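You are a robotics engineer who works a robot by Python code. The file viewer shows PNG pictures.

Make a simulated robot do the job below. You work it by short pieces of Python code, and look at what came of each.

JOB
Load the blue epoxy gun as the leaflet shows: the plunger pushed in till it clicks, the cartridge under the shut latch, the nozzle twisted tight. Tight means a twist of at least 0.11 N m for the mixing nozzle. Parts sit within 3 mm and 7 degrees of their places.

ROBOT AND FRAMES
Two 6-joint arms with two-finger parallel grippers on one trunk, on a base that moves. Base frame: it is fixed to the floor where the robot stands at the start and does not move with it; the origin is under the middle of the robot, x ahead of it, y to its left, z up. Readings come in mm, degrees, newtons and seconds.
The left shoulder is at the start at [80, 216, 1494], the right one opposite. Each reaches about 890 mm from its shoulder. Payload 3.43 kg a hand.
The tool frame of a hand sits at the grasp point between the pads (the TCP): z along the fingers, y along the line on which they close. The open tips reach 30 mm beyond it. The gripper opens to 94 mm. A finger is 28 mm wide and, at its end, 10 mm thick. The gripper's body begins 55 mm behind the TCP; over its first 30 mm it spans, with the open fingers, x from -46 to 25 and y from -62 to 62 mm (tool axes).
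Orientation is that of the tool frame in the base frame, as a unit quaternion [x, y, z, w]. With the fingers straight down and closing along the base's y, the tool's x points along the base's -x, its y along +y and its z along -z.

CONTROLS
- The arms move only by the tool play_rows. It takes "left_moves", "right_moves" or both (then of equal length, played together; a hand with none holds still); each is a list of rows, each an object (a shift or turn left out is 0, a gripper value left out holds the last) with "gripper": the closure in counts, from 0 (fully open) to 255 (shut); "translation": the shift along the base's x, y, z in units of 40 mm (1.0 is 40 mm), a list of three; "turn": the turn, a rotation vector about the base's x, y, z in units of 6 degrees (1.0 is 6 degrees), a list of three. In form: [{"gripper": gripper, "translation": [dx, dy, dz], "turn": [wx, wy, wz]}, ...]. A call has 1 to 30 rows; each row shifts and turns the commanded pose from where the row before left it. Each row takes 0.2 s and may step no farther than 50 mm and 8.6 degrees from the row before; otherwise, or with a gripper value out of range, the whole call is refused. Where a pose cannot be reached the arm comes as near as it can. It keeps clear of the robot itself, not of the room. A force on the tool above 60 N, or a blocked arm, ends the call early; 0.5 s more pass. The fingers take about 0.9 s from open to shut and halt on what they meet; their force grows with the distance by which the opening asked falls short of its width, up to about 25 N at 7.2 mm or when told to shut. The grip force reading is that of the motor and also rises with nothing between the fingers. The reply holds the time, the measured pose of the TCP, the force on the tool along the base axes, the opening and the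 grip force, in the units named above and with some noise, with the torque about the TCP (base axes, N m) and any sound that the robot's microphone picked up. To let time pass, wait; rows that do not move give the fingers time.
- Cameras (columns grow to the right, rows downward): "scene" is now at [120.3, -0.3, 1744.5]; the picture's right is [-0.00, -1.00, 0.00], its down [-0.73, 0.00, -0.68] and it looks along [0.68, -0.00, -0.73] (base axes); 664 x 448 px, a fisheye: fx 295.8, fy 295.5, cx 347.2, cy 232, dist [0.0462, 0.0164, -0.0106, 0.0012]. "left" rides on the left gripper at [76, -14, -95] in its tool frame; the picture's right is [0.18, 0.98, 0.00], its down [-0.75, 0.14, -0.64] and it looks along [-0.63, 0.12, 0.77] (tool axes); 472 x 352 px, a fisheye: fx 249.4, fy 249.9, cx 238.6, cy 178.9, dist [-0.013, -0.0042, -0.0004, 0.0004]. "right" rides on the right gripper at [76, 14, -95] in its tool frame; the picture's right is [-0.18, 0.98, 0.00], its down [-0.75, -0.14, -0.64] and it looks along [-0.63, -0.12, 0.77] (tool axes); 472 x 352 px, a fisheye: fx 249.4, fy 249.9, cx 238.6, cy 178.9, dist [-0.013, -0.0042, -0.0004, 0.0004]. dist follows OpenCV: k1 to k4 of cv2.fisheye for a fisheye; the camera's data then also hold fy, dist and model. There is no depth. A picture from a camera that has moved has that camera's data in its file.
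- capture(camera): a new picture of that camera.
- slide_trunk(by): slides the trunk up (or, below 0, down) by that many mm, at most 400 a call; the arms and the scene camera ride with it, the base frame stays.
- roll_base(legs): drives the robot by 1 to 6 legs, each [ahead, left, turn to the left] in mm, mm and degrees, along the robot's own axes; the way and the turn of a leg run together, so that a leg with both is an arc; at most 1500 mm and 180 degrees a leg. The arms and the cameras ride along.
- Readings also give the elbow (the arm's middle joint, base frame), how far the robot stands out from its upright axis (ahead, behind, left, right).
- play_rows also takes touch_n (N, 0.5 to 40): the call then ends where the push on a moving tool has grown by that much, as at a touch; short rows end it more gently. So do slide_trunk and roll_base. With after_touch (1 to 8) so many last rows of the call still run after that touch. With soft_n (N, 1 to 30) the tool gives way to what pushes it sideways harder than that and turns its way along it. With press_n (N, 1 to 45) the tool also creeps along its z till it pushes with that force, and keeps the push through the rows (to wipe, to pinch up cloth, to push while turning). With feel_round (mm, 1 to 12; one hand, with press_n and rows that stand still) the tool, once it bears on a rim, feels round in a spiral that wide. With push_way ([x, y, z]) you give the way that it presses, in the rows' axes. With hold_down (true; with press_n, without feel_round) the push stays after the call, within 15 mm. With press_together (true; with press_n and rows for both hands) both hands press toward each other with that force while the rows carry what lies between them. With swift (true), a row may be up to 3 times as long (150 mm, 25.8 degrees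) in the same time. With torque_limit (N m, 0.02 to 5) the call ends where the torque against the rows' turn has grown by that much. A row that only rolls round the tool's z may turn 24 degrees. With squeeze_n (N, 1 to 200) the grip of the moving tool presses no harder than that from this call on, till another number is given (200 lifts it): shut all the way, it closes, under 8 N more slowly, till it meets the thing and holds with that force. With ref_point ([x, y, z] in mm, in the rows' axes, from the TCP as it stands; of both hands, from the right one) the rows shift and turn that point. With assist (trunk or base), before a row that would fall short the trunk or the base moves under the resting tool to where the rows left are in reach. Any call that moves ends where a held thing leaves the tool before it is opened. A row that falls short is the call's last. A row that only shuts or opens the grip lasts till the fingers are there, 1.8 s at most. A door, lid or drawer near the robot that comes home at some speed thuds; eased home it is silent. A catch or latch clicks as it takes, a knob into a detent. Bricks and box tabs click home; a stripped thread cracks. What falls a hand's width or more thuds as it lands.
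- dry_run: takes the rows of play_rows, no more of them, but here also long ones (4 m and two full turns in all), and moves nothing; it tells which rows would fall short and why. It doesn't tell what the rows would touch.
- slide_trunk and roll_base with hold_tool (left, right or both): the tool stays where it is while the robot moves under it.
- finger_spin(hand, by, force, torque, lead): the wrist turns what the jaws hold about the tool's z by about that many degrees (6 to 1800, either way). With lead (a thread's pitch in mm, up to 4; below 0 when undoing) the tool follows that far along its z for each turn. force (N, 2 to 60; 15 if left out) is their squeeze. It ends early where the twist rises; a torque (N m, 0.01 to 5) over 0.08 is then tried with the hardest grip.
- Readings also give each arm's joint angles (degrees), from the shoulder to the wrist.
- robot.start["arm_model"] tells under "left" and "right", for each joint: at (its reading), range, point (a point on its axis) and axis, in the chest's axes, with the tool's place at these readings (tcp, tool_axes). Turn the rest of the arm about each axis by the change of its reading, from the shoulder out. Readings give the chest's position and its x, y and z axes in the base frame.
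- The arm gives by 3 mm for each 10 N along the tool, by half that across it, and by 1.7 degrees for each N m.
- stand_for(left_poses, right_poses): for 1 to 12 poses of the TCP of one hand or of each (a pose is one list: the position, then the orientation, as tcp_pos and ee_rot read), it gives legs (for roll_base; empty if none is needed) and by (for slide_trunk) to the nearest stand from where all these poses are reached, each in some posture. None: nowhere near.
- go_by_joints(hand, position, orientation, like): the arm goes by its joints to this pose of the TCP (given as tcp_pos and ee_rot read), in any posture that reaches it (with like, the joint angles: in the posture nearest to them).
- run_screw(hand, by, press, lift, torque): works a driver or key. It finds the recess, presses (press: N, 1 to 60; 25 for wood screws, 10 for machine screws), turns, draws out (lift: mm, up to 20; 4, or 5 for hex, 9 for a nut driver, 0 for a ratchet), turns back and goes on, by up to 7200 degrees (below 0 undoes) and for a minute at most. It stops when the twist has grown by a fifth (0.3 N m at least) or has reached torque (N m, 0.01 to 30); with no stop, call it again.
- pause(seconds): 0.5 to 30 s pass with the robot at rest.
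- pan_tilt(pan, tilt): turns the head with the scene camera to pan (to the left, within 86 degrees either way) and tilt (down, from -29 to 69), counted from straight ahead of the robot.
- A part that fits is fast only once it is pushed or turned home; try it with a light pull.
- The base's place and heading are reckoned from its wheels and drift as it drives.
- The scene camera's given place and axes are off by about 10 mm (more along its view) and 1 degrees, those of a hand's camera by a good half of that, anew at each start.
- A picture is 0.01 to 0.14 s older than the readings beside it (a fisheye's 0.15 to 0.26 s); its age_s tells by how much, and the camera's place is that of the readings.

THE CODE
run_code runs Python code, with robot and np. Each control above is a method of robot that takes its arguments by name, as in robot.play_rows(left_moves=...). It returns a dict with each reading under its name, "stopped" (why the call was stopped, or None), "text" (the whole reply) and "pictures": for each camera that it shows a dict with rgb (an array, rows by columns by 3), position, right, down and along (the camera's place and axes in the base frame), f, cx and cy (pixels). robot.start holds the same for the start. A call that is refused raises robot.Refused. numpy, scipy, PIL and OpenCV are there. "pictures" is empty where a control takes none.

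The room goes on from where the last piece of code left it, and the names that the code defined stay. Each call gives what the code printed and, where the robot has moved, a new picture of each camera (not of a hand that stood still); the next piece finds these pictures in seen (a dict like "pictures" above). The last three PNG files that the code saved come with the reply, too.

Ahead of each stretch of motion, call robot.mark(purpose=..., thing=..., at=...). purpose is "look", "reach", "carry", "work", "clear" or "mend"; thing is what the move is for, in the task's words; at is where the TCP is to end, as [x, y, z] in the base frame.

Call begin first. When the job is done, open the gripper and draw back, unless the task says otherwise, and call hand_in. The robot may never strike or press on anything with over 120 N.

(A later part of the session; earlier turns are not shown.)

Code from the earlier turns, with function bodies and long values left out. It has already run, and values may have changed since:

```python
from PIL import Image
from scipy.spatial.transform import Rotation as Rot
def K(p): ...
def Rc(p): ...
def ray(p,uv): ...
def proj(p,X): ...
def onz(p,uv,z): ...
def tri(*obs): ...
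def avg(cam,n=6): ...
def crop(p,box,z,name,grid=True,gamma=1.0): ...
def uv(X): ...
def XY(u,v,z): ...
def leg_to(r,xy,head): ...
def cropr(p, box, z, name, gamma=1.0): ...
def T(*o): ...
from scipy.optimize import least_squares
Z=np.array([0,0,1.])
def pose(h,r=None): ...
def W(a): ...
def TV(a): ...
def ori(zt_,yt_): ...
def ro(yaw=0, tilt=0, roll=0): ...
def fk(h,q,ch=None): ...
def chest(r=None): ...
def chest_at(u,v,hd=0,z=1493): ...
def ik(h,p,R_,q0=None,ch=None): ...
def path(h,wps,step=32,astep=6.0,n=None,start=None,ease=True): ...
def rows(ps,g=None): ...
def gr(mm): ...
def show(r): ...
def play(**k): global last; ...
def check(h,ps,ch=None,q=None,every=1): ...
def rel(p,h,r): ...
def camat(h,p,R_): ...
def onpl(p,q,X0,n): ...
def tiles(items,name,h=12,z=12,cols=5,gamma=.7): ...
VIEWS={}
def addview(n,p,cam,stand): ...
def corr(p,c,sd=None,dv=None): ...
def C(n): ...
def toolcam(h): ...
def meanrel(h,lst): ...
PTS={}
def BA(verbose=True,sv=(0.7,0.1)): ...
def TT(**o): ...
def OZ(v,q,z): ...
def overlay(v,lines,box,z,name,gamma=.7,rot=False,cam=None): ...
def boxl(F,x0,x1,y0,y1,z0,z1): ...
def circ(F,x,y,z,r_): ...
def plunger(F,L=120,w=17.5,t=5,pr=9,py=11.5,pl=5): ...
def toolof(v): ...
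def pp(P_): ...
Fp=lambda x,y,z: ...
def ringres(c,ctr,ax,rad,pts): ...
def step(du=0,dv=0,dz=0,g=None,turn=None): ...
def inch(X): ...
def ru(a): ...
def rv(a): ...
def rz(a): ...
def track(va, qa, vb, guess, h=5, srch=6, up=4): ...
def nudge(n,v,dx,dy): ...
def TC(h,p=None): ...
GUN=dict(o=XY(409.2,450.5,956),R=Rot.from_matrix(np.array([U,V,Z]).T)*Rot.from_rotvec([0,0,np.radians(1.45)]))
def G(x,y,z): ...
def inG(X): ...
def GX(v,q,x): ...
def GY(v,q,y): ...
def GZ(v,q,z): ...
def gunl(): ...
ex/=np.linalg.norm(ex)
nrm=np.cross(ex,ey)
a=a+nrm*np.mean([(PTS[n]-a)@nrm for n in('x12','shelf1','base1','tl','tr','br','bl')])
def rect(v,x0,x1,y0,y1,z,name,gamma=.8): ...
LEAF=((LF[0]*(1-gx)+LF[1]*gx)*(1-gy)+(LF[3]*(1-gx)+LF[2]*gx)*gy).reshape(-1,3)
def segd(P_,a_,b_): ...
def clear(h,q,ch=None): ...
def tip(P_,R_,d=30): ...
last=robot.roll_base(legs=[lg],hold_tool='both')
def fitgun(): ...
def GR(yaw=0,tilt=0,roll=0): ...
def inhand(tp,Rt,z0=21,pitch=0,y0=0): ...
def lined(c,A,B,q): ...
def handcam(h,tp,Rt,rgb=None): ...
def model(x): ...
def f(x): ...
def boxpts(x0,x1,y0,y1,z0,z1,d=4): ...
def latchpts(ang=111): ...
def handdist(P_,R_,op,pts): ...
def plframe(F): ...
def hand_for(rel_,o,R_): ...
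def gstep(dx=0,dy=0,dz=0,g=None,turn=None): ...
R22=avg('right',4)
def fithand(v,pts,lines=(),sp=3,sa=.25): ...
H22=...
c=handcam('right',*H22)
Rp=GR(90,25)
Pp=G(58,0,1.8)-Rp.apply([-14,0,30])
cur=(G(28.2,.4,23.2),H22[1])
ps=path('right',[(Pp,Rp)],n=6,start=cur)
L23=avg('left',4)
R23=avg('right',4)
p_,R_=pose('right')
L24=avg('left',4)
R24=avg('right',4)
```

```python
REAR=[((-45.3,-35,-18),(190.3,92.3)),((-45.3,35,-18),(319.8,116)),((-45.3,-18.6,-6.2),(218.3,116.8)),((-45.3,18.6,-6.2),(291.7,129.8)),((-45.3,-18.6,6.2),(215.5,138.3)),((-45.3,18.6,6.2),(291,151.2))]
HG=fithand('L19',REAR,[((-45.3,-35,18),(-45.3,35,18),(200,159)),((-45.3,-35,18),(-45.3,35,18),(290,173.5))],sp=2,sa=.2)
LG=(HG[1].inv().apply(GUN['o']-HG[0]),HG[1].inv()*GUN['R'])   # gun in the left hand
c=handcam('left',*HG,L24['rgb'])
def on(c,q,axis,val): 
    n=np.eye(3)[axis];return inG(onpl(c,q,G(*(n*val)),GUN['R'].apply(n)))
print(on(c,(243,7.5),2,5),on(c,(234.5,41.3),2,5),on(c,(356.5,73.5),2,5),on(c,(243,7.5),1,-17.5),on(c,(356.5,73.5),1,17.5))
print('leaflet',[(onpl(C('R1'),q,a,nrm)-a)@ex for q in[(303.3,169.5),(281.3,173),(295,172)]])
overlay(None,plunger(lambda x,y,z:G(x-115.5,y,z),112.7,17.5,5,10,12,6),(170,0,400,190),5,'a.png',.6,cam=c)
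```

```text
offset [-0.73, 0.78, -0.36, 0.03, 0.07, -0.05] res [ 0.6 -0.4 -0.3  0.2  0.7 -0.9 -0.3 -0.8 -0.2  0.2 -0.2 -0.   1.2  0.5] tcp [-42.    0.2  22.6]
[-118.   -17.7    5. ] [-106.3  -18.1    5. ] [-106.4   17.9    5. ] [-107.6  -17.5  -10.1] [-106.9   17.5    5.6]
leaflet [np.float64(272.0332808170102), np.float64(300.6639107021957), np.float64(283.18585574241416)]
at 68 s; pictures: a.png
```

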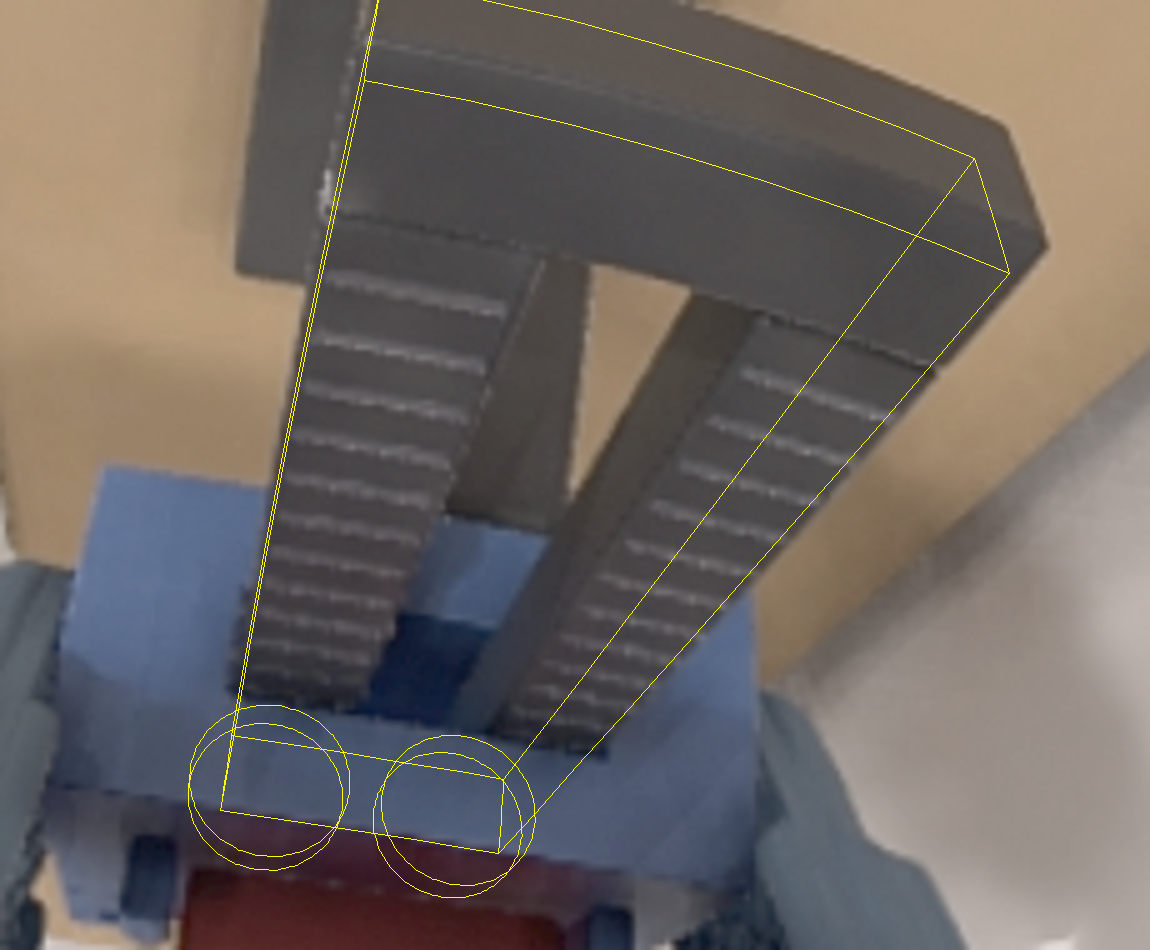

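```python
sg=BA(False)
for n in PTS:
    if n.startswith('ct'): print(n,uv(PTS[n]))
f1,f2,f3=[uv(PTS[n]) for n in('ct_f1','ct_f2','ct_f3')]
ctr=(uv(PTS['ct_top'])[:2]+(f1+f3)[:2]/2)/2;cyaw=np.degrees(np.arctan2(*(f2-f1)[[1,0]]));print(ctr,cyaw)
def cartframe(u,v,z,yaw):
    yc=-W([np.cos(np.radians(yaw)),np.sin(np.radians(yaw)),0]);return XY(u,v,z),Rot.from_matrix(np.array([Z,yc,np.cross(Z,yc)]).T)
CF=cartframe(*ctr,821.5,cyaw)
Rin=GUN['R'].inv()*GR(90,35);Pin=np.array([42.2,0,-14])-Rin.apply([0,0,30])   # hand in cartridge frame
def grasp(CF): return CF[0]+CF[1].apply(Pin),CF[1]*Rin
gp,gR=grasp(CF);pp((gp,gR));pp((gp,ro(cyaw,55)))
pre=gp-gR.apply([0,0,85])
ps=path('right',[(G(70,0,50),GR(90,27)),(XY(520,425,1135),ro(82,33)),(XY(505,330,1172),ro(70,42)),(XY(450,215,1150),ro(58,50)),(XY(300,90,1020),ro(54,54)),(pre,gR)],step=36)
print(len(ps),max(np.linalg.norm(x['translation']) for x in rows(ps))*40)
q=None;qL=last['left_joint angles'];ptsL=fk('left',qL)[2]
LA=np.vstack([np.linspace(ptsL[i],ptsL[j],20) for i,j in((1,3),(3,5))]+[np.linspace(ptsL[5],pose('left')[0],10)])
for p_,R_ in ps:
    q,e=ik('right',p_,R_,q);pts=fk('right',q)[2]
    print(uv(p_),q,round(e),clear('right',q),'L',round(min(segd(LA,pts[3],pts[5]),segd(LA,pts[5],p_))),'elb',uv(pts[3]))
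print(robot.dry_run(right_moves=rows(ps))['text'])
```

```text
ct_top [109.7 126.3 922.6]
ct_w [117.  136.8 909. ]
ct_f1 [102.4  93.4 821.3]
ct_f2 [138.3 142.  822.6]
ct_f3 [115.2 158.8 822.7]
[109.2 126.2] 53.507639163731675
[117.7 119.9 880.9] x [-0.461, 0.341, 0.819] y [0.595, 0.804, -0.0] z [-0.659, 0.487, -0.574]
[117.7 119.9 880.9] x [0.461, -0.341, -0.819] y [-0.595, -0.804, 0.0] z [-0.659, 0.487, -0.574]
52 44.2190770964898
[433.7 453.1 977.9] [-10.2  39.1   0.   44.7  24.5 -80.1 -82.9] 0 (92, 71) L 66 elb [ 583.3  150.8 1235.7]
[448.4 453.7 983.5] [ -8.6  38.1   0.   47.4  25.1 -82.3 -83.8] 0 (93, 71) L 81 elb [ 591.5  147.6 1231. ]
[473.9 454.  997.5] [ -5.6  36.5   0.   52.5  26.4 -86.5 -85.2] 0 (97, 70) L 109 elb [ 605.5  142.1 1223.9]
[ 491.3  453.  1022.6] [ -3.3  34.6   0.   59.8  27.9 -91.4 -83.3] 0 (107, 67) L 132 elb [ 615.8  134.3 1216.1]
[ 504.9  448.  1059.2] [ -1.5  32.6   0.   69.3  29.6 -97.4 -79.1] 0 (123, 60) L 160 elb [ 623.8  125.2 1208.2]
[ 514.8  439.5 1098.1] [  -0.    31.2    0.    78.3   31.7 -103.1  -74.2] 0 (141, 57) L 191 elb [ 629.8  118.5 1202.8]
[ 519.7  428.5 1129. ] [   0.9   30.     0.    85.7   33.9 -107.2  -69.1] 0 (155, 49) L 213 elb [ 633.6  112.  1197.9]
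[ 518.7  409.9 1147.8] [   1.5   26.7    0.    93.9   36.6 -108.5  -63.2] 0 (165, 43) L 225 elb [ 635.9   94.6 1186.1]
[ 513.7  375.  1163.5] [   1.7   20.9    0.   105.1   39.2 -109.1  -56.1] 0 (182, 45) L 238 elb [ 636.5   62.6 1168. ]
[ 506.6  337.  1171.7] [   1.4   14.3    0.   115.4   40.9 -108.   -49.8] 0 (204, 54) L 252 elb [ 636.    24.3 1151.4]
[ 497.1  303.9 1170.5] [   0.3    7.8    0.   123.    40.7 -104.9  -45.8] 0 (224, 53) L 257 elb [ 634.5  -15.5 1139.4]
[ 482.8  270.3 1165.3] [  -2.3    0.6    0.   129.6   39.1 -100.   -42.5] 0 (245, 48) L 247 elb [ 633.8  -60.4 1131.5]
[ 465.7  238.7 1157.6] [ -6.4  -6.8   0.  134.6  36.3 -93.  -39.1] 0 (261, 45) L 234 elb [ 637.5 -106.8 1129.2]
[ 447.8  212.  1148.8] [-11.9 -13.3   0.  137.5  32.5 -84.7 -35.4] 0 (274, 56) L 223 elb [ 647.8 -146.8 1132.3]
[ 426.2  187.  1134.3] [-19.1 -18.    0.  138.1  28.1 -77.2 -31.9] 0 (283, 70) L 211 elb [ 664.1 -173.  1137.4]
[ 400.3  161.6 1112.9] [-28.7 -22.    0.  136.5  21.9 -67.7 -25.8] 0 (291, 81) L 203 elb [ 688.3 -188.7 1143.7]
[ 372.7  137.7 1088. ] [-39.5 -24.2   0.  132.9  13.7 -58.5 -16.6] 0 (299, 89) L 202 elb [ 712.4 -187.5 1147.8]
[ 346.   117.  1062.8] [-49.5 -24.4   0.  128.2   4.3 -51.4  -5.3] 0 (305, 93) L 209 elb [ 727.3 -173.8 1148.3]
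[ 322.7  101.1 1040.6] [-57.3 -23.3   0.  123.2  -4.6 -46.9   5.6] 0 (308, 99) L 218 elb [ 730.6 -157.3 1146.1]
[ 305.7   91.7 1024.7] [-62.2 -21.8   0.  119.  -11.1 -44.4  13.7] 0 (309, 105) L 225 elb [ 727.  -145.2 1143.3]
[ 296.2   89.6 1017.1] [-64.  -20.7   0.  116.7 -13.9 -43.4  14.4] 0 (307, 107) L 228 elb [ 721.7 -139.3 1141.3]
[ 288.2   88.7 1011.3] [-65.  -19.5   0.  114.8 -15.3 -43.   10.3] 0 (305, 111) L 229 elb [ 715.9 -135.  1139.6]
[ 280.5   87.8 1005.6] [-66.  -18.4   0.  112.9 -16.7 -42.6   6.1] 0 (303, 116) L 231 elb [ 710.1 -131.  1137.9]
[ 273.1   87.1 1000.1] [-66.9 -17.3   0.  111.1 -17.9 -42.2   1.8] 0 (301, 122) L 232 elb [ 704.2 -127.4 1136.5]
[266.   86.3 994.9] [-67.6 -16.2   0.  109.4 -19.2 -41.8  -2.6] 0 (299, 129) L 234 elb [ 698.3 -124.1 1135.2]
[259.1  85.6 989.9] [-68.4 -15.2   0.  107.6 -20.3 -41.4  -7. ] 0 (297, 137) L 235 elb [ 692.4 -121.1 1134.1]
[252.5  84.9 985. ] [-69.  -14.2   0.  105.9 -21.4 -41.  -11.5] 0 (295, 135) L 237 elb [ 686.6 -118.4 1133.1]
[246.1  84.3 980.4] [-69.6 -13.2   0.  104.2 -22.4 -40.6 -16.1] 0 (293, 130) L 238 elb [ 681.  -115.9 1132.2]
[240.   83.7 976. ] [-70.2 -12.2   0.  102.6 -23.4 -40.2 -20.7] 0 (291, 126) L 240 elb [ 675.4 -113.6 1131.5]
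[234.2  83.2 971.8] [-70.7 -11.3   0.  101.  -24.4 -39.8 -25.4] 0 (290, 124) L 242 elb [ 670.  -111.5 1130.9]
[228.6  82.7 967.9] [-71.2 -10.4   0.   99.5 -25.3 -39.4 -30.1] 0 (288, 123) L 243 elb [ 664.7 -109.6 1130.4]
[223.3  82.2 964.1] [-71.6  -9.6   0.   98.  -26.2 -39.  -34.9] 0 (287, 124) L 245 elb [ 659.6 -107.8 1130. ]
[218.3  81.8 960.5] [-72.   -8.8   0.   96.6 -27.1 -38.6 -39.7] 0 (286, 127) L 246 elb [ 654.7 -106.2 1129.7]
[213.5  81.4 957.1] [-72.3  -8.    0.   95.2 -27.9 -38.2 -44.5] 0 (285, 126) L 248 elb [ 649.9 -104.8 1129.5]
[209.  81. 954.] [-72.7  -7.2   0.   93.9 -28.6 -37.9 -49.5] 0 (284, 124) L 249 elb [ 645.4 -103.4 1129.3]
[204.8  80.6 951. ] [-73.   -6.5   0.   92.6 -29.4 -37.5 -54.4] 0 (284, 123) L 250 elb [ 641.1 -102.2 1129.2]
[200.8  80.3 948.2] [-73.2  -5.9   0.   91.4 -30.1 -37.1 -59.4] 0 (283, 124) L 252 elb [ 637.1 -101.1 1129.2]
[197.1  80.  945.6] [-73.5  -5.3   0.   90.3 -30.7 -36.8 -64.5] 0 (283, 126) L 253 elb [ 633.2 -100.1 1129.2]
[193.7  79.8 943.3] [-73.7  -4.7   0.   89.3 -31.4 -36.4 -69.6] 0 (282, 129) L 254 elb [ 629.7  -99.1 1129.3]
[190.5  79.6 941.1] [-73.9  -4.1   0.   88.3 -31.9 -36.1 -74.8] 0 (282, 134) L 255 elb [ 626.3  -98.3 1129.4]
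[187.7  79.4 939.1] [-74.   -3.6   0.   87.4 -32.5 -35.8 -80. ] 0 (281, 140) L 256 elb [ 623.3  -97.6 1129.5]
[185.   79.2 937.3] [-74.2  -3.2   0.   86.5 -32.9 -35.5 -85.3] 0 (281, 147) L 257 elb [ 620.5  -96.9 1129.6]
[182.7  79.  935.7] [-74.3  -2.8   0.   85.8 -33.4 -35.2 -90.6] 0 (281, 155) L 258 elb [ 618.   -96.3 1129.7]
[180.6  78.9 934.3] [-74.4  -2.4   0.   85.1 -33.8 -35.  -96. ] 0 (280, 157) L 259 elb [ 615.8  -95.8 1129.8]
[178.8  78.8 933.1] [ -74.5   -2.1    0.    84.5  -34.1  -34.7 -101.5] 0 (280, 159) L 259 elb [ 613.9  -95.4 1130. ]
[177.3  78.7 932. ] [ -74.5   -1.9    0.    84.   -34.4  -34.5 -107. ] 0 (280, 161) L 260 elb [ 612.3  -95.  1130.1]
[176.   78.6 931.2] [ -74.6   -1.7    0.    83.6  -34.6  -34.3 -112.6] 0 (280, 165) L 261 elb [ 610.9  -94.7 1130.2]
[175.   78.6 930.5] [ -74.6   -1.5    0.    83.3  -34.7  -34.2 -118.3] 0 (280, 163) L 261 elb [ 609.9  -94.5 1130.2]
[174.3  78.5 930.1] [ -74.6   -1.4    0.    83.1  -34.8  -34.  -124.1] 0 (279, 159) L 261 elb [ 609.2  -94.3 1130.3]
[173.9  78.5 929.8] [ -74.6   -1.3    0.    82.9  -34.9  -33.9 -129.9] 0 (279, 155) L 261 elb [ 608.8  -94.2 1130.3]
[173.7  78.5 929.7] [ -74.6   -1.3    0.    82.9  -34.9  -33.8 -134.3] 0 (279, 153) L 261 elb [ 608.7  -94.2 1130.3]
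[173.7  78.5 929.7] [ -74.6   -1.3    0.    82.9  -34.8  -33.8 -136.4] 0 (279, 152) L 261 elb [ 608.8  -94.2 1130.3]
Traceback (most recent call last):
  File "code70", line 21, in <module>
    print(robot.dry_run(right_moves=rows(ps))['text'])
          ~~~~~~~~~~~~~^^^^^^^^^^^^^^^^^^^^^^
Refused: the rows must be a list of 1 to 30 entries
at 68 s; pictures: none, as the robot has not moved
```

```python
def joints_along(h,ps,q=None,other=None,verbose=True):
    out=[]
    for p_,R_ in ps:
        q,e=ik(h,p_,R_,q);pts=fk(h,q)[2];out.append(q)
        if verbose: print(uv(p_),q,round(e),clear(h,q),('O',round(min(segd(other,pts[3],pts[5]),segd(other,pts[5],p_)))) if other is not None else '')
    return np.array(out)
for sgn in(1,-1): print(sgn,ik('right',XY(505,330,1172),ro(70,42,60*sgn))[0])
sgn=1 if ik('right',XY(505,330,1172),ro(70,42,60))[0][6]<-80 else -1
WP=[(G(72,0,52),GR(90,27)),(XY(520,425,1140),ro(80,33,12*sgn)),(XY(505,330,1185),ro(68,42,42*sgn)),(XY(445,210,1160),ro(57,50,85*sgn)),(XY(310,85,1035),ro(54,54,145*sgn)),(pre,gR)]
ps=path('right',WP,step=38,astep=7.3)
print(len(ps),max(np.linalg.norm(x['translation']) for x in rows(ps))*40,max(np.linalg.norm(x['turn']) for x in rows(ps))*6)
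Q=joints_along('right',ps,other=LA)
```

```text
1 [   1.3   12.9    0.   117.1   41.1 -107.4   11.2]
-1 [   1.3   12.9    0.   117.1   41.1 -107.4 -108.8]
30 42.31480963528145 7.020330379298162
[433.7 453.1 977.9] [-10.2  39.1   0.   44.7  24.5 -80.1 -82.9] 0 (92, 71) ('O', 66)
[448.9 453.7 983.9] [ -8.5  38.    0.   47.6  25.1 -82.4 -83.8] 0 (93, 71) ('O', 82)
[475.4 454.1 998.7] [ -5.4  36.4   0.   52.9  26.3 -86.8 -85.2] 0 (98, 70) ('O', 110)
[ 492.8  453.  1024.8] [ -3.2  34.4   0.   60.7  27.8 -91.7 -84.9] 0 (108, 67) ('O', 134)
[ 505.9  447.7 1062.9] [ -1.5  32.3   0.   70.7  29.4 -97.7 -83. ] 0 (125, 61) ('O', 163)
[ 515.4  438.9 1103.2] [  -0.1   30.8    0.    80.    31.5 -103.4  -80.5] 0 (144, 58) ('O', 194)
[ 519.8  427.8 1135. ] [   0.9   29.6    0.    87.5   33.7 -107.3  -78. ] 0 (158, 51) ('O', 216)
[ 518.8  410.2 1154.8] [   1.2   26.5    0.    95.6   35.6 -108.6  -79.7] 0 (169, 43) ('O', 229)
[ 514.6  379.9 1172. ] [   1.3   21.8    0.   105.8   37.7 -109.6  -82.1] 0 (186, 38) ('O', 242)
[ 508.6  346.5 1183. ] [   1.1   16.5    0.   115.1   39.6 -109.4  -85.1] 0 (205, 46) ('O', 255)
[ 502.1  319.2 1184.8] [   0.5   11.5    0.   121.7   40.1 -107.6  -89.9] 0 (222, 53) ('O', 260)
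[ 493.2  294.2 1182.5] [  -1.1    6.7    0.   127.1   38.7 -105.2  -95.4] 0 (239, 60) ('O', 254)
[ 482.1  270.2 1178.2] [  -3.4    1.6    0.   131.7   37.  -101.7 -101.1] 0 (255, 69) ('O', 245)
[ 469.6  247.5 1172.5] [  -6.3   -3.5    0.   135.3   35.   -97.  -107. ] 0 (269, 78) ('O', 235)
[ 456.3  226.3 1165.9] [  -9.8   -8.6    0.   138.    32.8  -91.3 -112.8] 0 (279, 89) ('O', 225)
[ 443.   207.1 1158.9] [ -13.9  -13.2    0.   139.6   30.5  -85.2 -118.4] 0 (286, 100) ('O', 216)
[ 429.5  188.  1150. ] [ -18.9  -16.9    0.   140.5   27.1  -80.3 -123. ] 0 (294, 106) ('O', 209)
[ 415.5  168.3 1138.3] [ -24.9  -20.5    0.   140.6   23.   -74.4 -126.8] 0 (302, 111) ('O', 203)
[ 400.9  149.  1124.5] [ -31.7  -23.6    0.   139.7   18.2  -68.  -129.3] 0 (311, 116) ('O', 200)
[ 385.5  130.7 1108.9] [ -39.   -25.9    0.   137.9   12.5  -61.7 -130.2] 0 (319, 119) ('O', 200)
[ 369.1  114.4 1091.9] [ -46.5  -27.     0.   135.1    5.9  -56.3 -129.8] 0 (324, 121) ('O', 203)
[ 351.7  100.9 1074.1] [ -53.4  -26.8    0.   131.5   -0.9  -51.9 -128.7] 0 (327, 120) ('O', 208)
[ 333.1   90.9 1055.9] [ -59.   -25.6    0.   127.2   -7.2  -48.7 -128.2] 0 (326, 116) ('O', 215)
[ 313.2   85.4 1037.7] [ -63.1  -23.4    0.   122.3  -12.2  -46.1 -129. ] 0 (321, 114) ('O', 221)
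[ 291.    83.2 1019.2] [ -66.1  -20.4    0.   116.7  -16.3  -44.2 -130.9] 0 (314, 115) ('O', 226)
[265.8  81.3 999.1] [ -68.8  -16.6    0.   110.2  -20.4  -42.3 -132.8] 0 (305, 124) ('O', 233)
[237.9  79.9 977.7] [ -71.1  -12.3    0.   102.7  -24.6  -40.  -134.5] 0 (295, 135) ('O', 241)
[208.1  78.9 955.3] [ -73.    -7.4    0.    94.   -29.   -37.4 -135.9] 0 (286, 147) ('O', 250)
[184.8  78.5 937.9] [ -74.1   -3.3    0.    86.6  -32.8  -35.  -136.4] 0 (281, 149) ('O', 258)
[173.7  78.5 929.7] [ -74.6   -1.3    0.    82.9  -34.8  -33.8 -136.4] 0 (279, 152) ('O', 261)
at 68 s; pictures: none, as the robot has not moved
```

```python
rw=rows(ps,[None]*8+[gr(72)]*(len(ps)-9))
d=robot.dry_run(right_moves=rw);print(d['text'])
if 'every row' in d['text']:
    robot.mark(purpose='reach',thing='cartridge',at=gp.tolist())
    play(right_moves=rw)
    R25=avg('right');addview('R25',R25,'right',3);P25=avg('scene');addview('P25',P25,'scene',3)
    def cartl(F):
        return boxl(F,0,3,-30,30,-14,14)+[circ(F,x,y,0,12) for x in(3,87) for y in(-12,12)]+[circ(F,x,0,0,6.5) for x in(87,101)]
    Fc=lambda x,y,z: CF[0]+CF[1].apply([x,y,z])
    overlay('R25',cartl(Fc),(140,20,330,220),6,'a.png',.8)
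```

```text
right hand would fall short: row 24, 25, 26, 27, 28, 29 (row 24: the arm would meet the robot's body; short by 29.0 mm and 7.0 degrees; no clear posture reaches the last pose from here; it does with the base -71.0 mm ahead and 71.0 to the left; it does with the tool turned by [3.0, 17.0, 24.0] degrees about the base axes; with assist the robot looks for a place from which the rows are in reach)
at 68 s; pictures: scene
```

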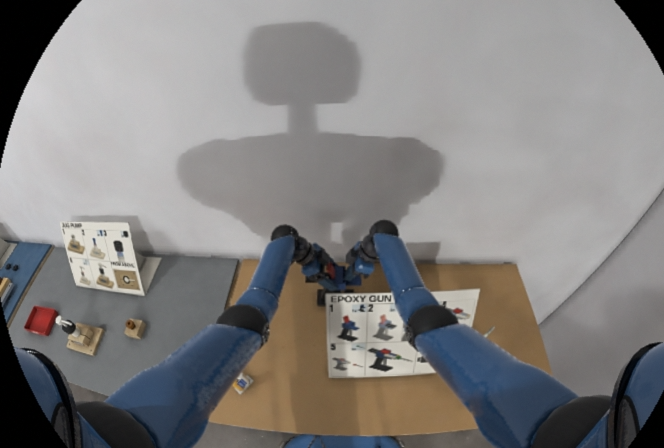

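```python
def longrows(h,wps,start=None):
    ps=[start or pose(h)]+list(wps);return rows(ps)
def setin(tilt,xc=52,dz=14):
    Rin=GUN['R'].inv()*GR(90,tilt);return np.array([xc-dz*np.tan(np.radians(tilt)),0,-dz])-Rin.apply([0,0,30]),Rin
for tilt in(35,40,45,50):
    Pin,Rin=setin(tilt);gp,gR=grasp(CF)
    for off in([0,0,0],[25,0,25],[50,0,30],[70,0,10]):
        p_=gp+CF[1].apply(off)
        d=robot.dry_run(right_moves=longrows('right',WP[:4]+[(XY(270,170,1060),ro(54,50,-140)),(gp+CF[1].apply([90,0,10]),gR),(p_,gR)]))
        print(tilt,off,uv(p_-gR.apply([0,0,205])),d['text'][:150])
    P_,R_=G(*Pin),GUN['R']*Rin;q,e=ik('right',P_,R_);print('   place',q,round(e),clear('right',q))
```

```text
35 [0, 0, 0] [252.7  20.  998.5] right hand would fall short: row 6, 7 (row 6: the arm would meet the robot's body; short by 118.0 mm and 26.0 degrees; no clear posture reaches the la
35 [25, 0, 25] [ 272.8    5.2 1023.5] right hand would fall short: row 6, 7 (row 6: the arm would meet the robot's body; short by 118.0 mm and 26.0 degrees; no clear posture reaches the la
35 [50, 0, 30] [ 276.9    2.2 1048.5] right hand would fall short: row 6, 7 (row 6: the arm would meet the robot's body; short by 118.0 mm and 26.0 degrees; no clear posture reaches the la
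35 [70, 0, 10] [ 260.8   14.1 1068.5] right hand would fall short: row 6, 7 (row 6: the arm would meet the robot's body; short by 118.0 mm and 26.0 degrees; no clear posture reaches the la
   place [ -3.3  39.    0.   39.1  35.8 -78.2 -94. ] 0 (73, 69)
40 [0, 0, 0] [ 242.7   27.5 1012.8] right hand would fall short: row 6, 7 (row 6: the arm would meet the robot's body; short by 115.0 mm and 26.0 degrees; no clear posture reaches the la
40 [25, 0, 25] [ 262.8   12.6 1037.8] right hand would fall short: row 6, 7 (row 6: the arm would meet the robot's body; short by 115.0 mm and 26.0 degrees; no clear posture reaches the la
40 [50, 0, 30] [ 266.8    9.6 1062.8] right hand would fall short: row 6, 7 (row 6: the arm would meet the robot's body; short by 115.0 mm and 26.0 degrees; no clear posture reaches the la
40 [70, 0, 10] [ 250.8   21.5 1082.8] right hand would fall short: row 6, 7 (row 6: the arm would meet the robot's body; short by 115.0 mm and 26.0 degrees; no clear posture reaches the la
   place [ -1.8  40.4   0.   34.1  41.3 -76.8 -98.5] 0 (69, 69)
45 [0, 0, 0] [ 231.6   35.7 1025.7] right hand would fall short: row 6, 7 (row 6: the arm would meet the robot's body; short by 113.0 mm and 25.0 degrees; no clear posture reaches the la
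45 [25, 0, 25] [ 251.7   20.8 1050.7] right hand would fall short: row 6, 7 (row 6: the arm would meet the robot's body; short by 113.0 mm and 25.0 degrees; no clear posture reaches the la
45 [50, 0, 30] [ 255.7   17.9 1075.7] right hand would fall short: row 6, 7 (row 6: the arm would meet the robot's body; short by 113.0 mm and 25.0 degrees; no clear posture reaches the la
45 [70, 0, 10] [ 239.6   29.8 1095.7] right hand would fall short: row 6, 7 (row 6: the arm would meet the robot's body; short by 113.0 mm and 25.0 degrees; no clear posture reaches the la
   place [  -0.5   43.3    0.    25.8   47.1  -74.8 -104.6] 0 (67, 70)
50 [0, 0, 0] [ 219.4   44.7 1036.8] right hand would fall short: row 6, 7 (row 6: the arm would meet the robot's body; short by 114.0 mm and 26.0 degrees; no clear posture reaches the la
50 [25, 0, 25] [ 239.5   29.8 1061.8] right hand would fall short: row 6, 7 (row 6: the arm would meet the robot's body; short by 114.0 mm and 26.0 degrees; no clear posture reaches the la
50 [50, 0, 30] [ 243.5   26.9 1086.8] right hand would fall short: row 6, 7 (row 6: the arm would meet the robot's body; short by 114.0 mm and 26.0 degrees; no clear posture reaches the la
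50 [70, 0, 10] [ 227.5   38.7 1106.8] right hand would fall short: row 6, 7 (row 6: the arm would meet the robot's body; short by 114.0 mm and 26.0 degrees; no clear posture reaches the la
   place [   0.6   48.4    0.    12.5   53.6  -71.4 -113.2] 3 (70, 66)
at 68 s; pictures: scene
```

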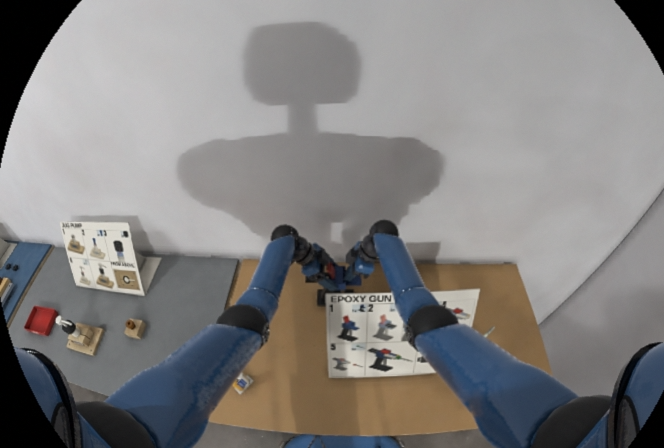

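```python
def AX(x,roll=0,dz=0): return G(x,0,dz),GR(90,90,roll)
def wristik(h,wr,ch):
    # joints 1,2,4 only: put the wrist centre at wr
    def f(x): q=np.zeros(7);q[[0,1,3]]=x;return fk(h,q,ch)[2][5]-wr
    o=least_squares(f,[0,35,60],bounds=([-107,-66,13],[107,124,147]),max_nfev=30);q=np.zeros(7);q[[0,1,3]]=o.x
    pts=fk(h,q,ch)[2];return q,np.linalg.norm(o.fun),min(segd(LEAF,pts[3],pts[4]),segd(LEAF,pts[4],pts[5]),segd(LEAF,pts[3],pts[5]))
def legclear(u,v,hd):
    c,s_=np.cos(np.radians(hd)),np.sin(np.radians(hd));w=np.array([u+256*c-148*s_,v+256*s_+148*c]);return np.linalg.norm(np.maximum(0,np.maximum([1061,33]-w,w-[1113,85])))
res=[]
for u in(700,750,800,850):
  for hd in(0,10,20):
    for v in(-190,-230):
      lc=legclear(u,v,hd)
      if lc<112: continue
      for z in(1200,1250,1300):
        ch=chest_at(u,v,hd,z)
        a1=wristik('right',G(180+205,0,0),ch);a2=wristik('right',G(215+205,0,0),ch)
        if a1[1]>1 or a2[1]>1: continue
        out=[]
        for t in(-15,0,15,30):
            p_,R_=tip(G(-22,0,-8),GR(-90,t));b=wristik('left',p_-R_.apply([0,0,205]),ch);out.append((t,round(b[0][3]),round(b[2])) if b[1]<1 else None)
        print(u,v,hd,z,'leg',round(lc),'R elbow',round(a1[0][3]),round(a2[0][3]),'clr',round(a1[2]),'L',out)
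```

```text
700 -190 0 1200 leg 129 R elbow 57 59 clr 48 L [(-15, 81, 3), (0, 80, 2), (15, 76, 1), (30, 70, 30)]
700 -190 0 1250 leg 129 R elbow 46 49 clr 46 L [(-15, 80, 3), (0, 78, 4), (15, 74, 2), (30, 68, 35)]
700 -190 0 1300 leg 129 R elbow 26 32 clr 42 L [(-15, 77, 12), (0, 76, 17), (15, 71, 17), (30, 64, 40)]
700 -230 0 1200 leg 156 R elbow 35 39 clr 43 L [(-15, 68, 2), (0, 66, 6), (15, 62, 3), (30, 55, 40)]
700 -190 10 1200 leg 139 R elbow 71 72 clr 47 L [(-15, 69, 1), (0, 67, 3), (15, 64, 4), (30, 57, 42)]
700 -190 10 1250 leg 139 R elbow 62 64 clr 44 L [(-15, 67, 11), (0, 66, 17), (15, 62, 17), (30, 54, 46)]
700 -190 10 1300 leg 139 R elbow 51 53 clr 42 L [(-15, 64, 29), (0, 63, 35), (15, 59, 35), (30, 49, 53)]
700 -230 10 1200 leg 153 R elbow 56 58 clr 42 L [(-15, 52, 20), (0, 51, 27), (15, 45, 29), (30, 35, 54)]
700 -230 10 1250 leg 153 R elbow 46 48 clr 40 L [(-15, 50, 35), (0, 49, 43), (15, 43, 45), (30, 29, 66)]
700 -230 10 1300 leg 153 R elbow 26 30 clr 37 L [(-15, 46, 53), (0, 45, 61), (15, 37, 64), None]
700 -190 20 1200 leg 171 R elbow 81 82 clr 41 L [(-15, 52, 20), (0, 51, 27), (15, 46, 29), (30, 36, 54)]
700 -190 20 1250 leg 171 R elbow 74 75 clr 38 L [(-15, 50, 35), (0, 49, 42), (15, 43, 44), (30, 31, 65)]
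700 -190 20 1300 leg 171 R elbow 64 65 clr 37 L [(-15, 46, 53), (0, 45, 60), (15, 38, 63), (30, 13, 93)]
700 -230 20 1200 leg 175 R elbow 70 71 clr 37 L [(-15, 19, 68), None, None, None]
700 -230 20 1250 leg 175 R elbow 61 62 clr 35 L [None, None, None, None]
700 -230 20 1300 leg 175 R elbow 50 51 clr 34 L [None, None, None, None]
750 -230 0 1200 leg 127 R elbow 23 32 clr 55 L [(-15, 66, 3), (0, 63, 8), (15, 56, 11), (30, 45, 32)]
750 -190 20 1200 leg 121 R elbow 78 80 clr 61 L [(-15, 51, 22), (0, 46, 33), (15, 37, 40), None]
750 -190 20 1250 leg 121 R elbow 71 73 clr 58 L [(-15, 49, 38), (0, 44, 49), (15, 34, 57), None]
750 -190 20 1300 leg 121 R elbow 61 63 clr 54 L [(-15, 44, 56), (0, 40, 67), (15, 26, 80), None]
750 -230 20 1200 leg 126 R elbow 66 68 clr 55 L [None, None, None, None]
750 -230 20 1250 leg 126 R elbow 58 60 clr 52 L [None, None, None, None]
750 -230 20 1300 leg 126 R elbow 45 48 clr 49 L [None, None, None, None]
at 68 s; pictures: none, as the robot has not moved
```

```python
def handl(tp,Rt):
    F=lambda x,y,z: tp+Rt.apply([x,y,z])
    return boxl(F,-46,25,-62,62,-85,-55)+[(l,(255,0,0)) for l in boxl(F,61,91,-1,29,-110,-80)]
im=Image.new('RGB',(1600,900))
im.paste(overlay('L14',handl(*toolof('R14')),(0,160,110,320),5,None,.6),(0,0))
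im.paste(overlay('P3',handl(*toolof('R3')),(440,255,535,345),10,None,.6),(600,0))
im.save('a.png')
P24=seen['scene'];addview('P24',P24,'scene',3)
im=Image.new('RGB',(1600,900))
im.paste(overlay('P14',handl(*toolof('R14')),(430,200,520,300),8,None,.6),(0,0))
im.paste(overlay('P25',handl(*toolof('R24')),(335,215,425,300),9,None,.6) if 'P25' in VIEWS else overlay('P24',handl(*toolof('R24')),(335,215,425,300),9,None,.6),(750,0))
im.save('b.png')
```

```text
at 68 s; pictures: a.png, b.png
```

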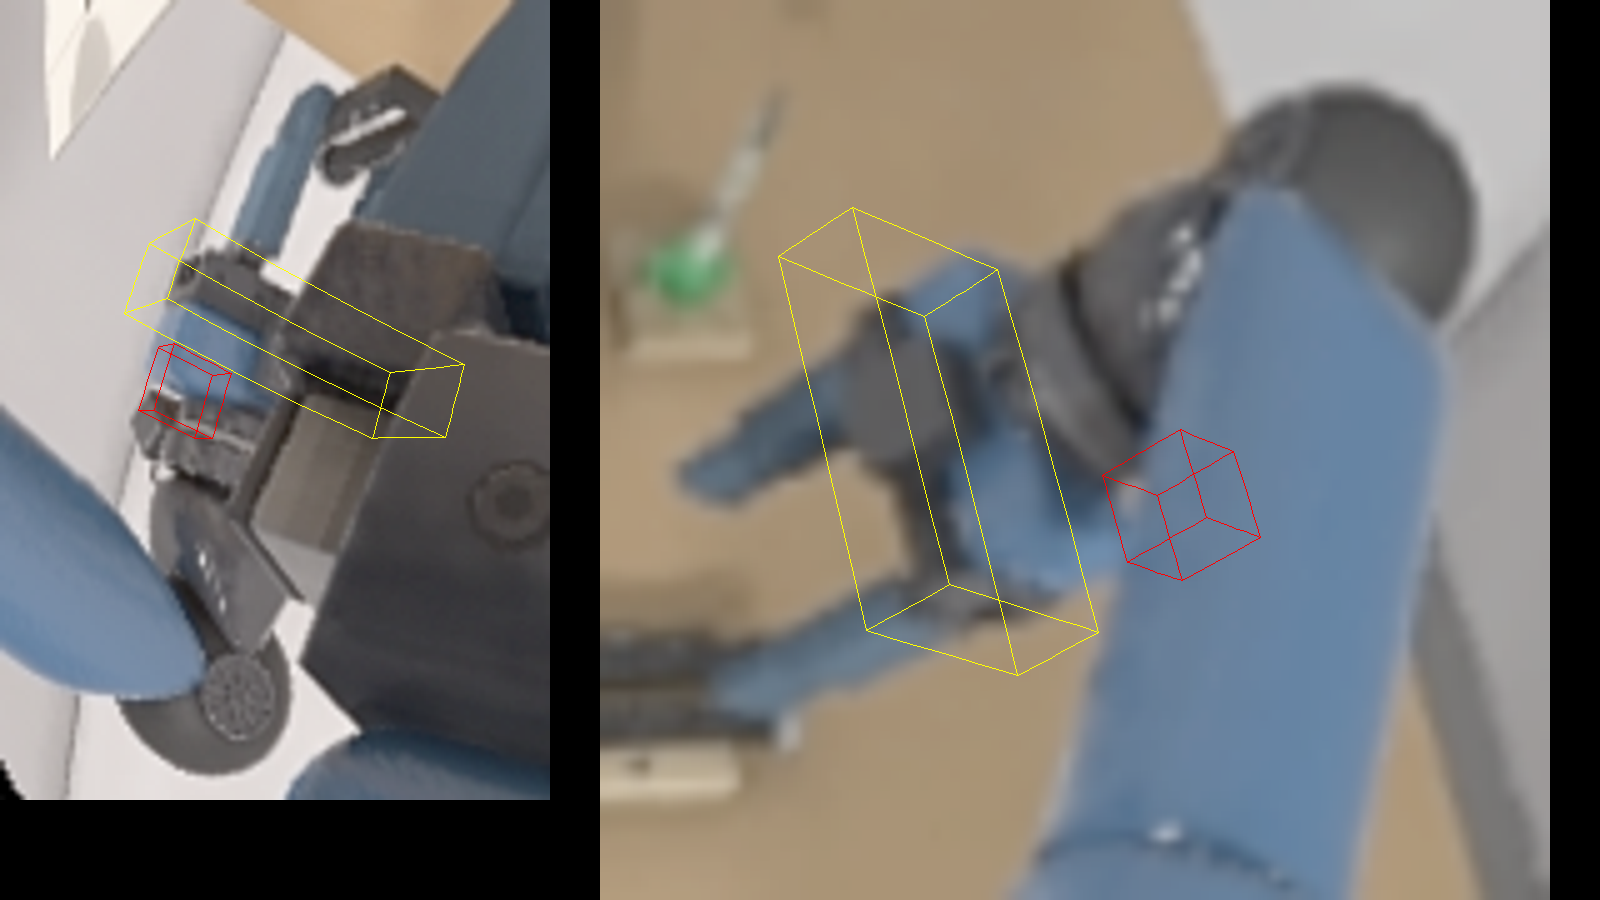

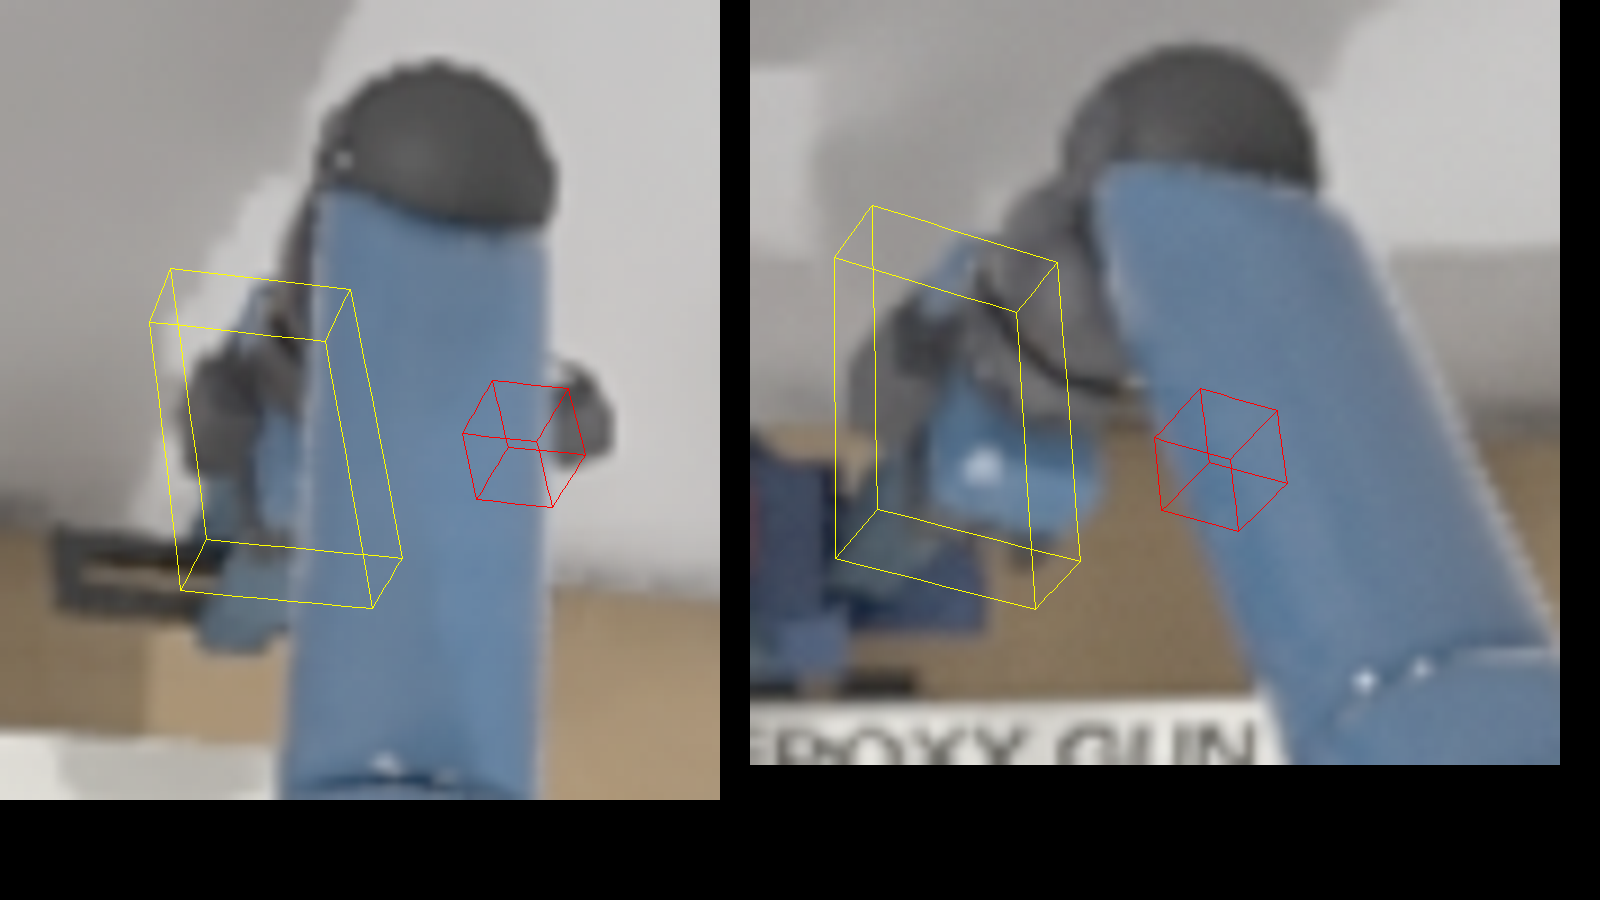

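```python
TI=30
Rin=GUN['R'].inv()*GR(-90,-TI);Pin=np.array([56-14*np.tan(np.radians(TI)),0,-14])-Rin.apply([0,0,30])
gp,gR=grasp(CF);pp((gp,gR));pp((gp,ro(cyaw,60)))
pre=gp-gR.apply([0,0,75])
pl0=pose('left')
WL=[(G(-82,0,76),GR(-90,35)),(XY(270,375,1055),ro(-55,35)),(XY(232,235,1030),ro(-5,42)),(XY(195,110,965),ro(38,54)),(pre,gR)]
psl=path('left',WL,step=30,astep=7.3)
psl=[pl0]*3+psl
print(len(psl),max(np.linalg.norm(x['translation']) for x in rows(psl))*40,max(np.linalg.norm(x['turn']) for x in rows(psl))*6)
psr=path('right',[(G(65,0,38),GR(90,25)),(XY(560,455,1040),GR(90,25))],n=10);psr=psr+[psr[-1]]*(len(psl)-len(psr))
CARTP=Rot.from_matrix(CF[1].as_matrix()).apply(boxpts(0,101,-24,24,-12,12))+CF[0];CARTG=GUN['R'].inv().apply(CARTP-GUN['o'])
PLG=boxpts(-118,-45,-18,18,-5,5)
q=None
for p_,R_ in psl[3:]+[(gp,gR)]:
    q,e=ik('left',p_,R_,q);print(uv(p_),q,round(e),clear('left',q),min(handdist(p_,R_,94,np.vstack([latchpts(),PLG])).values()),min(handdist(p_,R_,80,CARTG).values()))
print(robot.dry_run(left_moves=rows(psl),right_moves=rows(psr))['text'])
print(robot.dry_run(left_moves=longrows('left',WL+[(gp,gR),(gp+[0,0,60],gR)]))['text'])
```

```text
[118.9 119.1 884.4] x [0.402, -0.297, -0.866] y [-0.595, -0.804, 0.0] z [-0.696, 0.515, -0.5]
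[118.9 119.1 884.4] x [0.402, -0.297, -0.866] y [-0.595, -0.804, 0.0] z [-0.696, 0.515, -0.5]
29 25.93032710308302 6.919923905216244
[367.3 451.5 977.2] [ -6.3  39.3   0.   41.   35.3 -78.6 -90.8] 0 (149, 73) 10.0 295.9
[360.1 451.5 988.9] [ -5.6  38.2   0.   45.1  35.  -81.5 -89.6] 0 (156, 73) 23.7 296.3
[ 346.4  451.2 1010.8] [ -4.1  36.8   0.   51.6  34.8 -86.5 -87.9] 0 (171, 73) 25.8 297.0
[ 330.7  450.5 1029.5] [ -2.5  36.    0.   56.2  35.  -90.6 -87. ] 0 (187, 77) 27.5 297.4
[ 316.4  445.5 1038.1] [ -1.1  32.2   0.   64.4  34.7 -91.4 -80.6] 0 (195, 79) 30.4 282.3
[ 302.5  432.  1045.1] [  0.1  27.2   0.   74.   34.1 -92.1 -73.4] 0 (204, 76) 41.7 260.4
[ 289.7  413.5 1050.5] [  1.3  21.9   0.   83.4  33.  -92.3 -66.4] 0 (213, 68) 58.0 236.7
[ 278.5  393.2 1053.9] [  2.1  16.7   0.   91.7  31.5 -91.9 -59.8] 0 (222, 61) 69.5 214.6
[ 269.7  374.4 1055. ] [  2.6  12.    0.   98.5  29.5 -90.6 -53.5] 0 (229, 57) 79.4 196.9
[ 262.9  356.8 1054.3] [  2.9   7.1   0.  104.4  27.6 -87.7 -47.9] 0 (235, 54) 90.5 181.8
[ 257.1  338.3 1052.4] [  2.7   2.2   0.  109.6  25.1 -84.3 -42.1] 0 (239, 52) 102.2 168.0
[ 252.   319.1 1049.4] [  2.2  -2.8   0.  114.2  22.1 -80.4 -36. ] 0 (243, 51) 116.5 154.2
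[ 247.4  299.4 1045.7] [  1.2  -7.7   0.  118.1  18.5 -76.  -29.5] 0 (249, 53) 133.4 137.5
[ 242.9  279.5 1041.3] [ -0.3 -12.5   0.  121.3  14.1 -71.4 -22.2] 0 (256, 56) 152.6 123.0
[ 238.4  259.6 1036.4] [ -2.3 -17.2   0.  123.8   8.9 -66.7 -13.8] 0 (265, 62) 166.0 113.8
[ 233.4  240.  1031.3] [ -4.9 -21.5   0.  125.6   2.6 -62.4  -4. ] 0 (274, 70) 177.1 112.0
[ 228.   220.3 1025.6] [ -8.7 -25.7   0.  126.6  -5.9 -58.    7.8] 0 (283, 80) 188.4 115.4
[ 222.9  199.6 1018.1] [-13.8 -29.5   0.  126.7 -16.9 -54.8  22.7] 0 (291, 91) 200.7 100.6
[ 217.7  178.6 1009.1] [-20.3 -32.5   0.  125.7 -29.1 -54.8  40. ] 0 (297, 103) 214.4 77.1
[212.4 158.  998.6] [-27.7 -34.6   0.  123.8 -40.3 -58.4  57.5] 0 (302, 114) 229.3 56.1
[206.5 138.5 986.9] [-35.4 -35.4   0.  121.2 -48.5 -65.1  73.1] 0 (303, 126) 244.7 42.7
[200.1 120.9 974.3] [-42.3 -35.3   0.  117.8 -53.3 -73.   85.9] 0 (302, 139) 260.3 39.7
[192.6 105.7 960.7] [-47.7 -34.3   0.  113.8 -55.7 -80.7  96.2] 0 (297, 150) 275.6 38.0
[183.1  92.7 943.5] [-51.  -32.5   0.  108.4 -56.9 -87.2 104.8] 0 (286, 155) 291.0 33.4
[175.   84.2 928.9] [-52.1 -30.8   0.  103.6 -57.2 -90.8 110.6] 0 (276, 155) 302.4 32.9
[171.1  80.4 921.9] [-52.3 -30.    0.  101.3 -57.2 -92.3 113.1] 0 (270, 156) 307.2 35.7
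[118.9 119.1 884.4] [-25.4 -27.2   0.   92.3 -66.2 -67.4 106.7] 0 (238, 156) 298.3 15.0
every row is in reach
every row is in reach
at 68 s; pictures: scene
```

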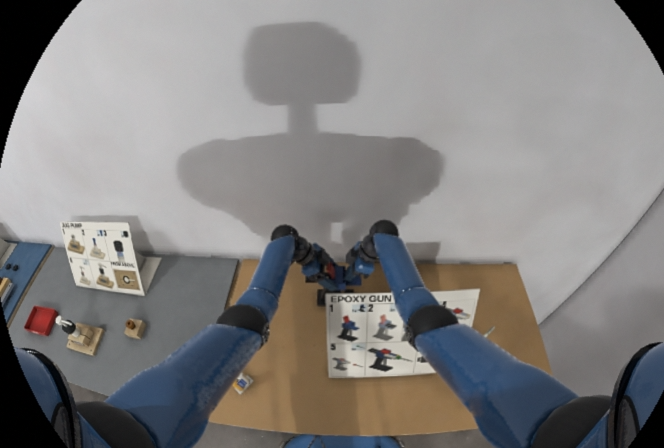

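```python
psl=[pl0]*5+path('left',WL,step=30,astep=7.3,n=25)
psr=path('right',[(G(65,0,38),GR(90,25)),(XY(560,455,1040),GR(90,25))],n=10);psr=psr+[psr[-1]]*(len(psl)-len(psr))
rl=rows(psl,[None,None]+[0]*12+[gr(74)]*16);print(len(rl),max(np.linalg.norm(x['turn']) for x in rl)*6)
robot.mark(purpose='reach',thing='cartridge',at=gp.tolist())
play(left_moves=rl,right_moves=rows(psr))
L25=avg('left');addview('L25',L25,'left',3);R25=avg('right');addview('R25',R25,'right',3);P25=avg('scene');addview('P25',P25,'scene',3)
def cartl(F):
    return boxl(F,0,3,-30,30,-14,14)+[circ(F,x,y,0,12) for x in(3,87) for y in(-12,12)]+[circ(F,x,0,0,6.5) for x in(87,101)]
Fc=lambda x,y,z: CF[0]+CF[1].apply([x,y,z])
overlay('L25',cartl(Fc),(180,0,330,190),7,'a.png',.8)
overlay('R25',gunl(),(180,60,330,230),7,'b.png',.6)
```

```text
30 6.919923905216244
t 74.7 stopped None
left [173.2  79.8 919.9] z [-0.697, 0.518, -0.495] y [-0.597, -0.803, 0.001] F [ 0.3  0.1 -0.1] T [-0.009, 0.027, 0.02] open 74.0 grip 0.0 q [-53.2, -29.6, 0.0, 100.7, -57.2, -92.7, 113.7]
right [ 558.2  454.1 1041.5] z [-0.426, -0.012, -0.905] y [0.027, -1.0, 0.001] F [ 0.1 -0.9 -0.2] T [-0.013, -0.005, -0.01] open 0.0 grip 19.5 q [2.6, 35.1, 0.0, 63.0, 25.5, -98.5, -88.7]
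  >> left joints allow a turn about the tool's z of: [280.0, -50.0]
  >> right joints allow a turn about the tool's z of: [260.0, -80.0]
at 75 s; pictures: scene, right, left, a.png, b.png
```

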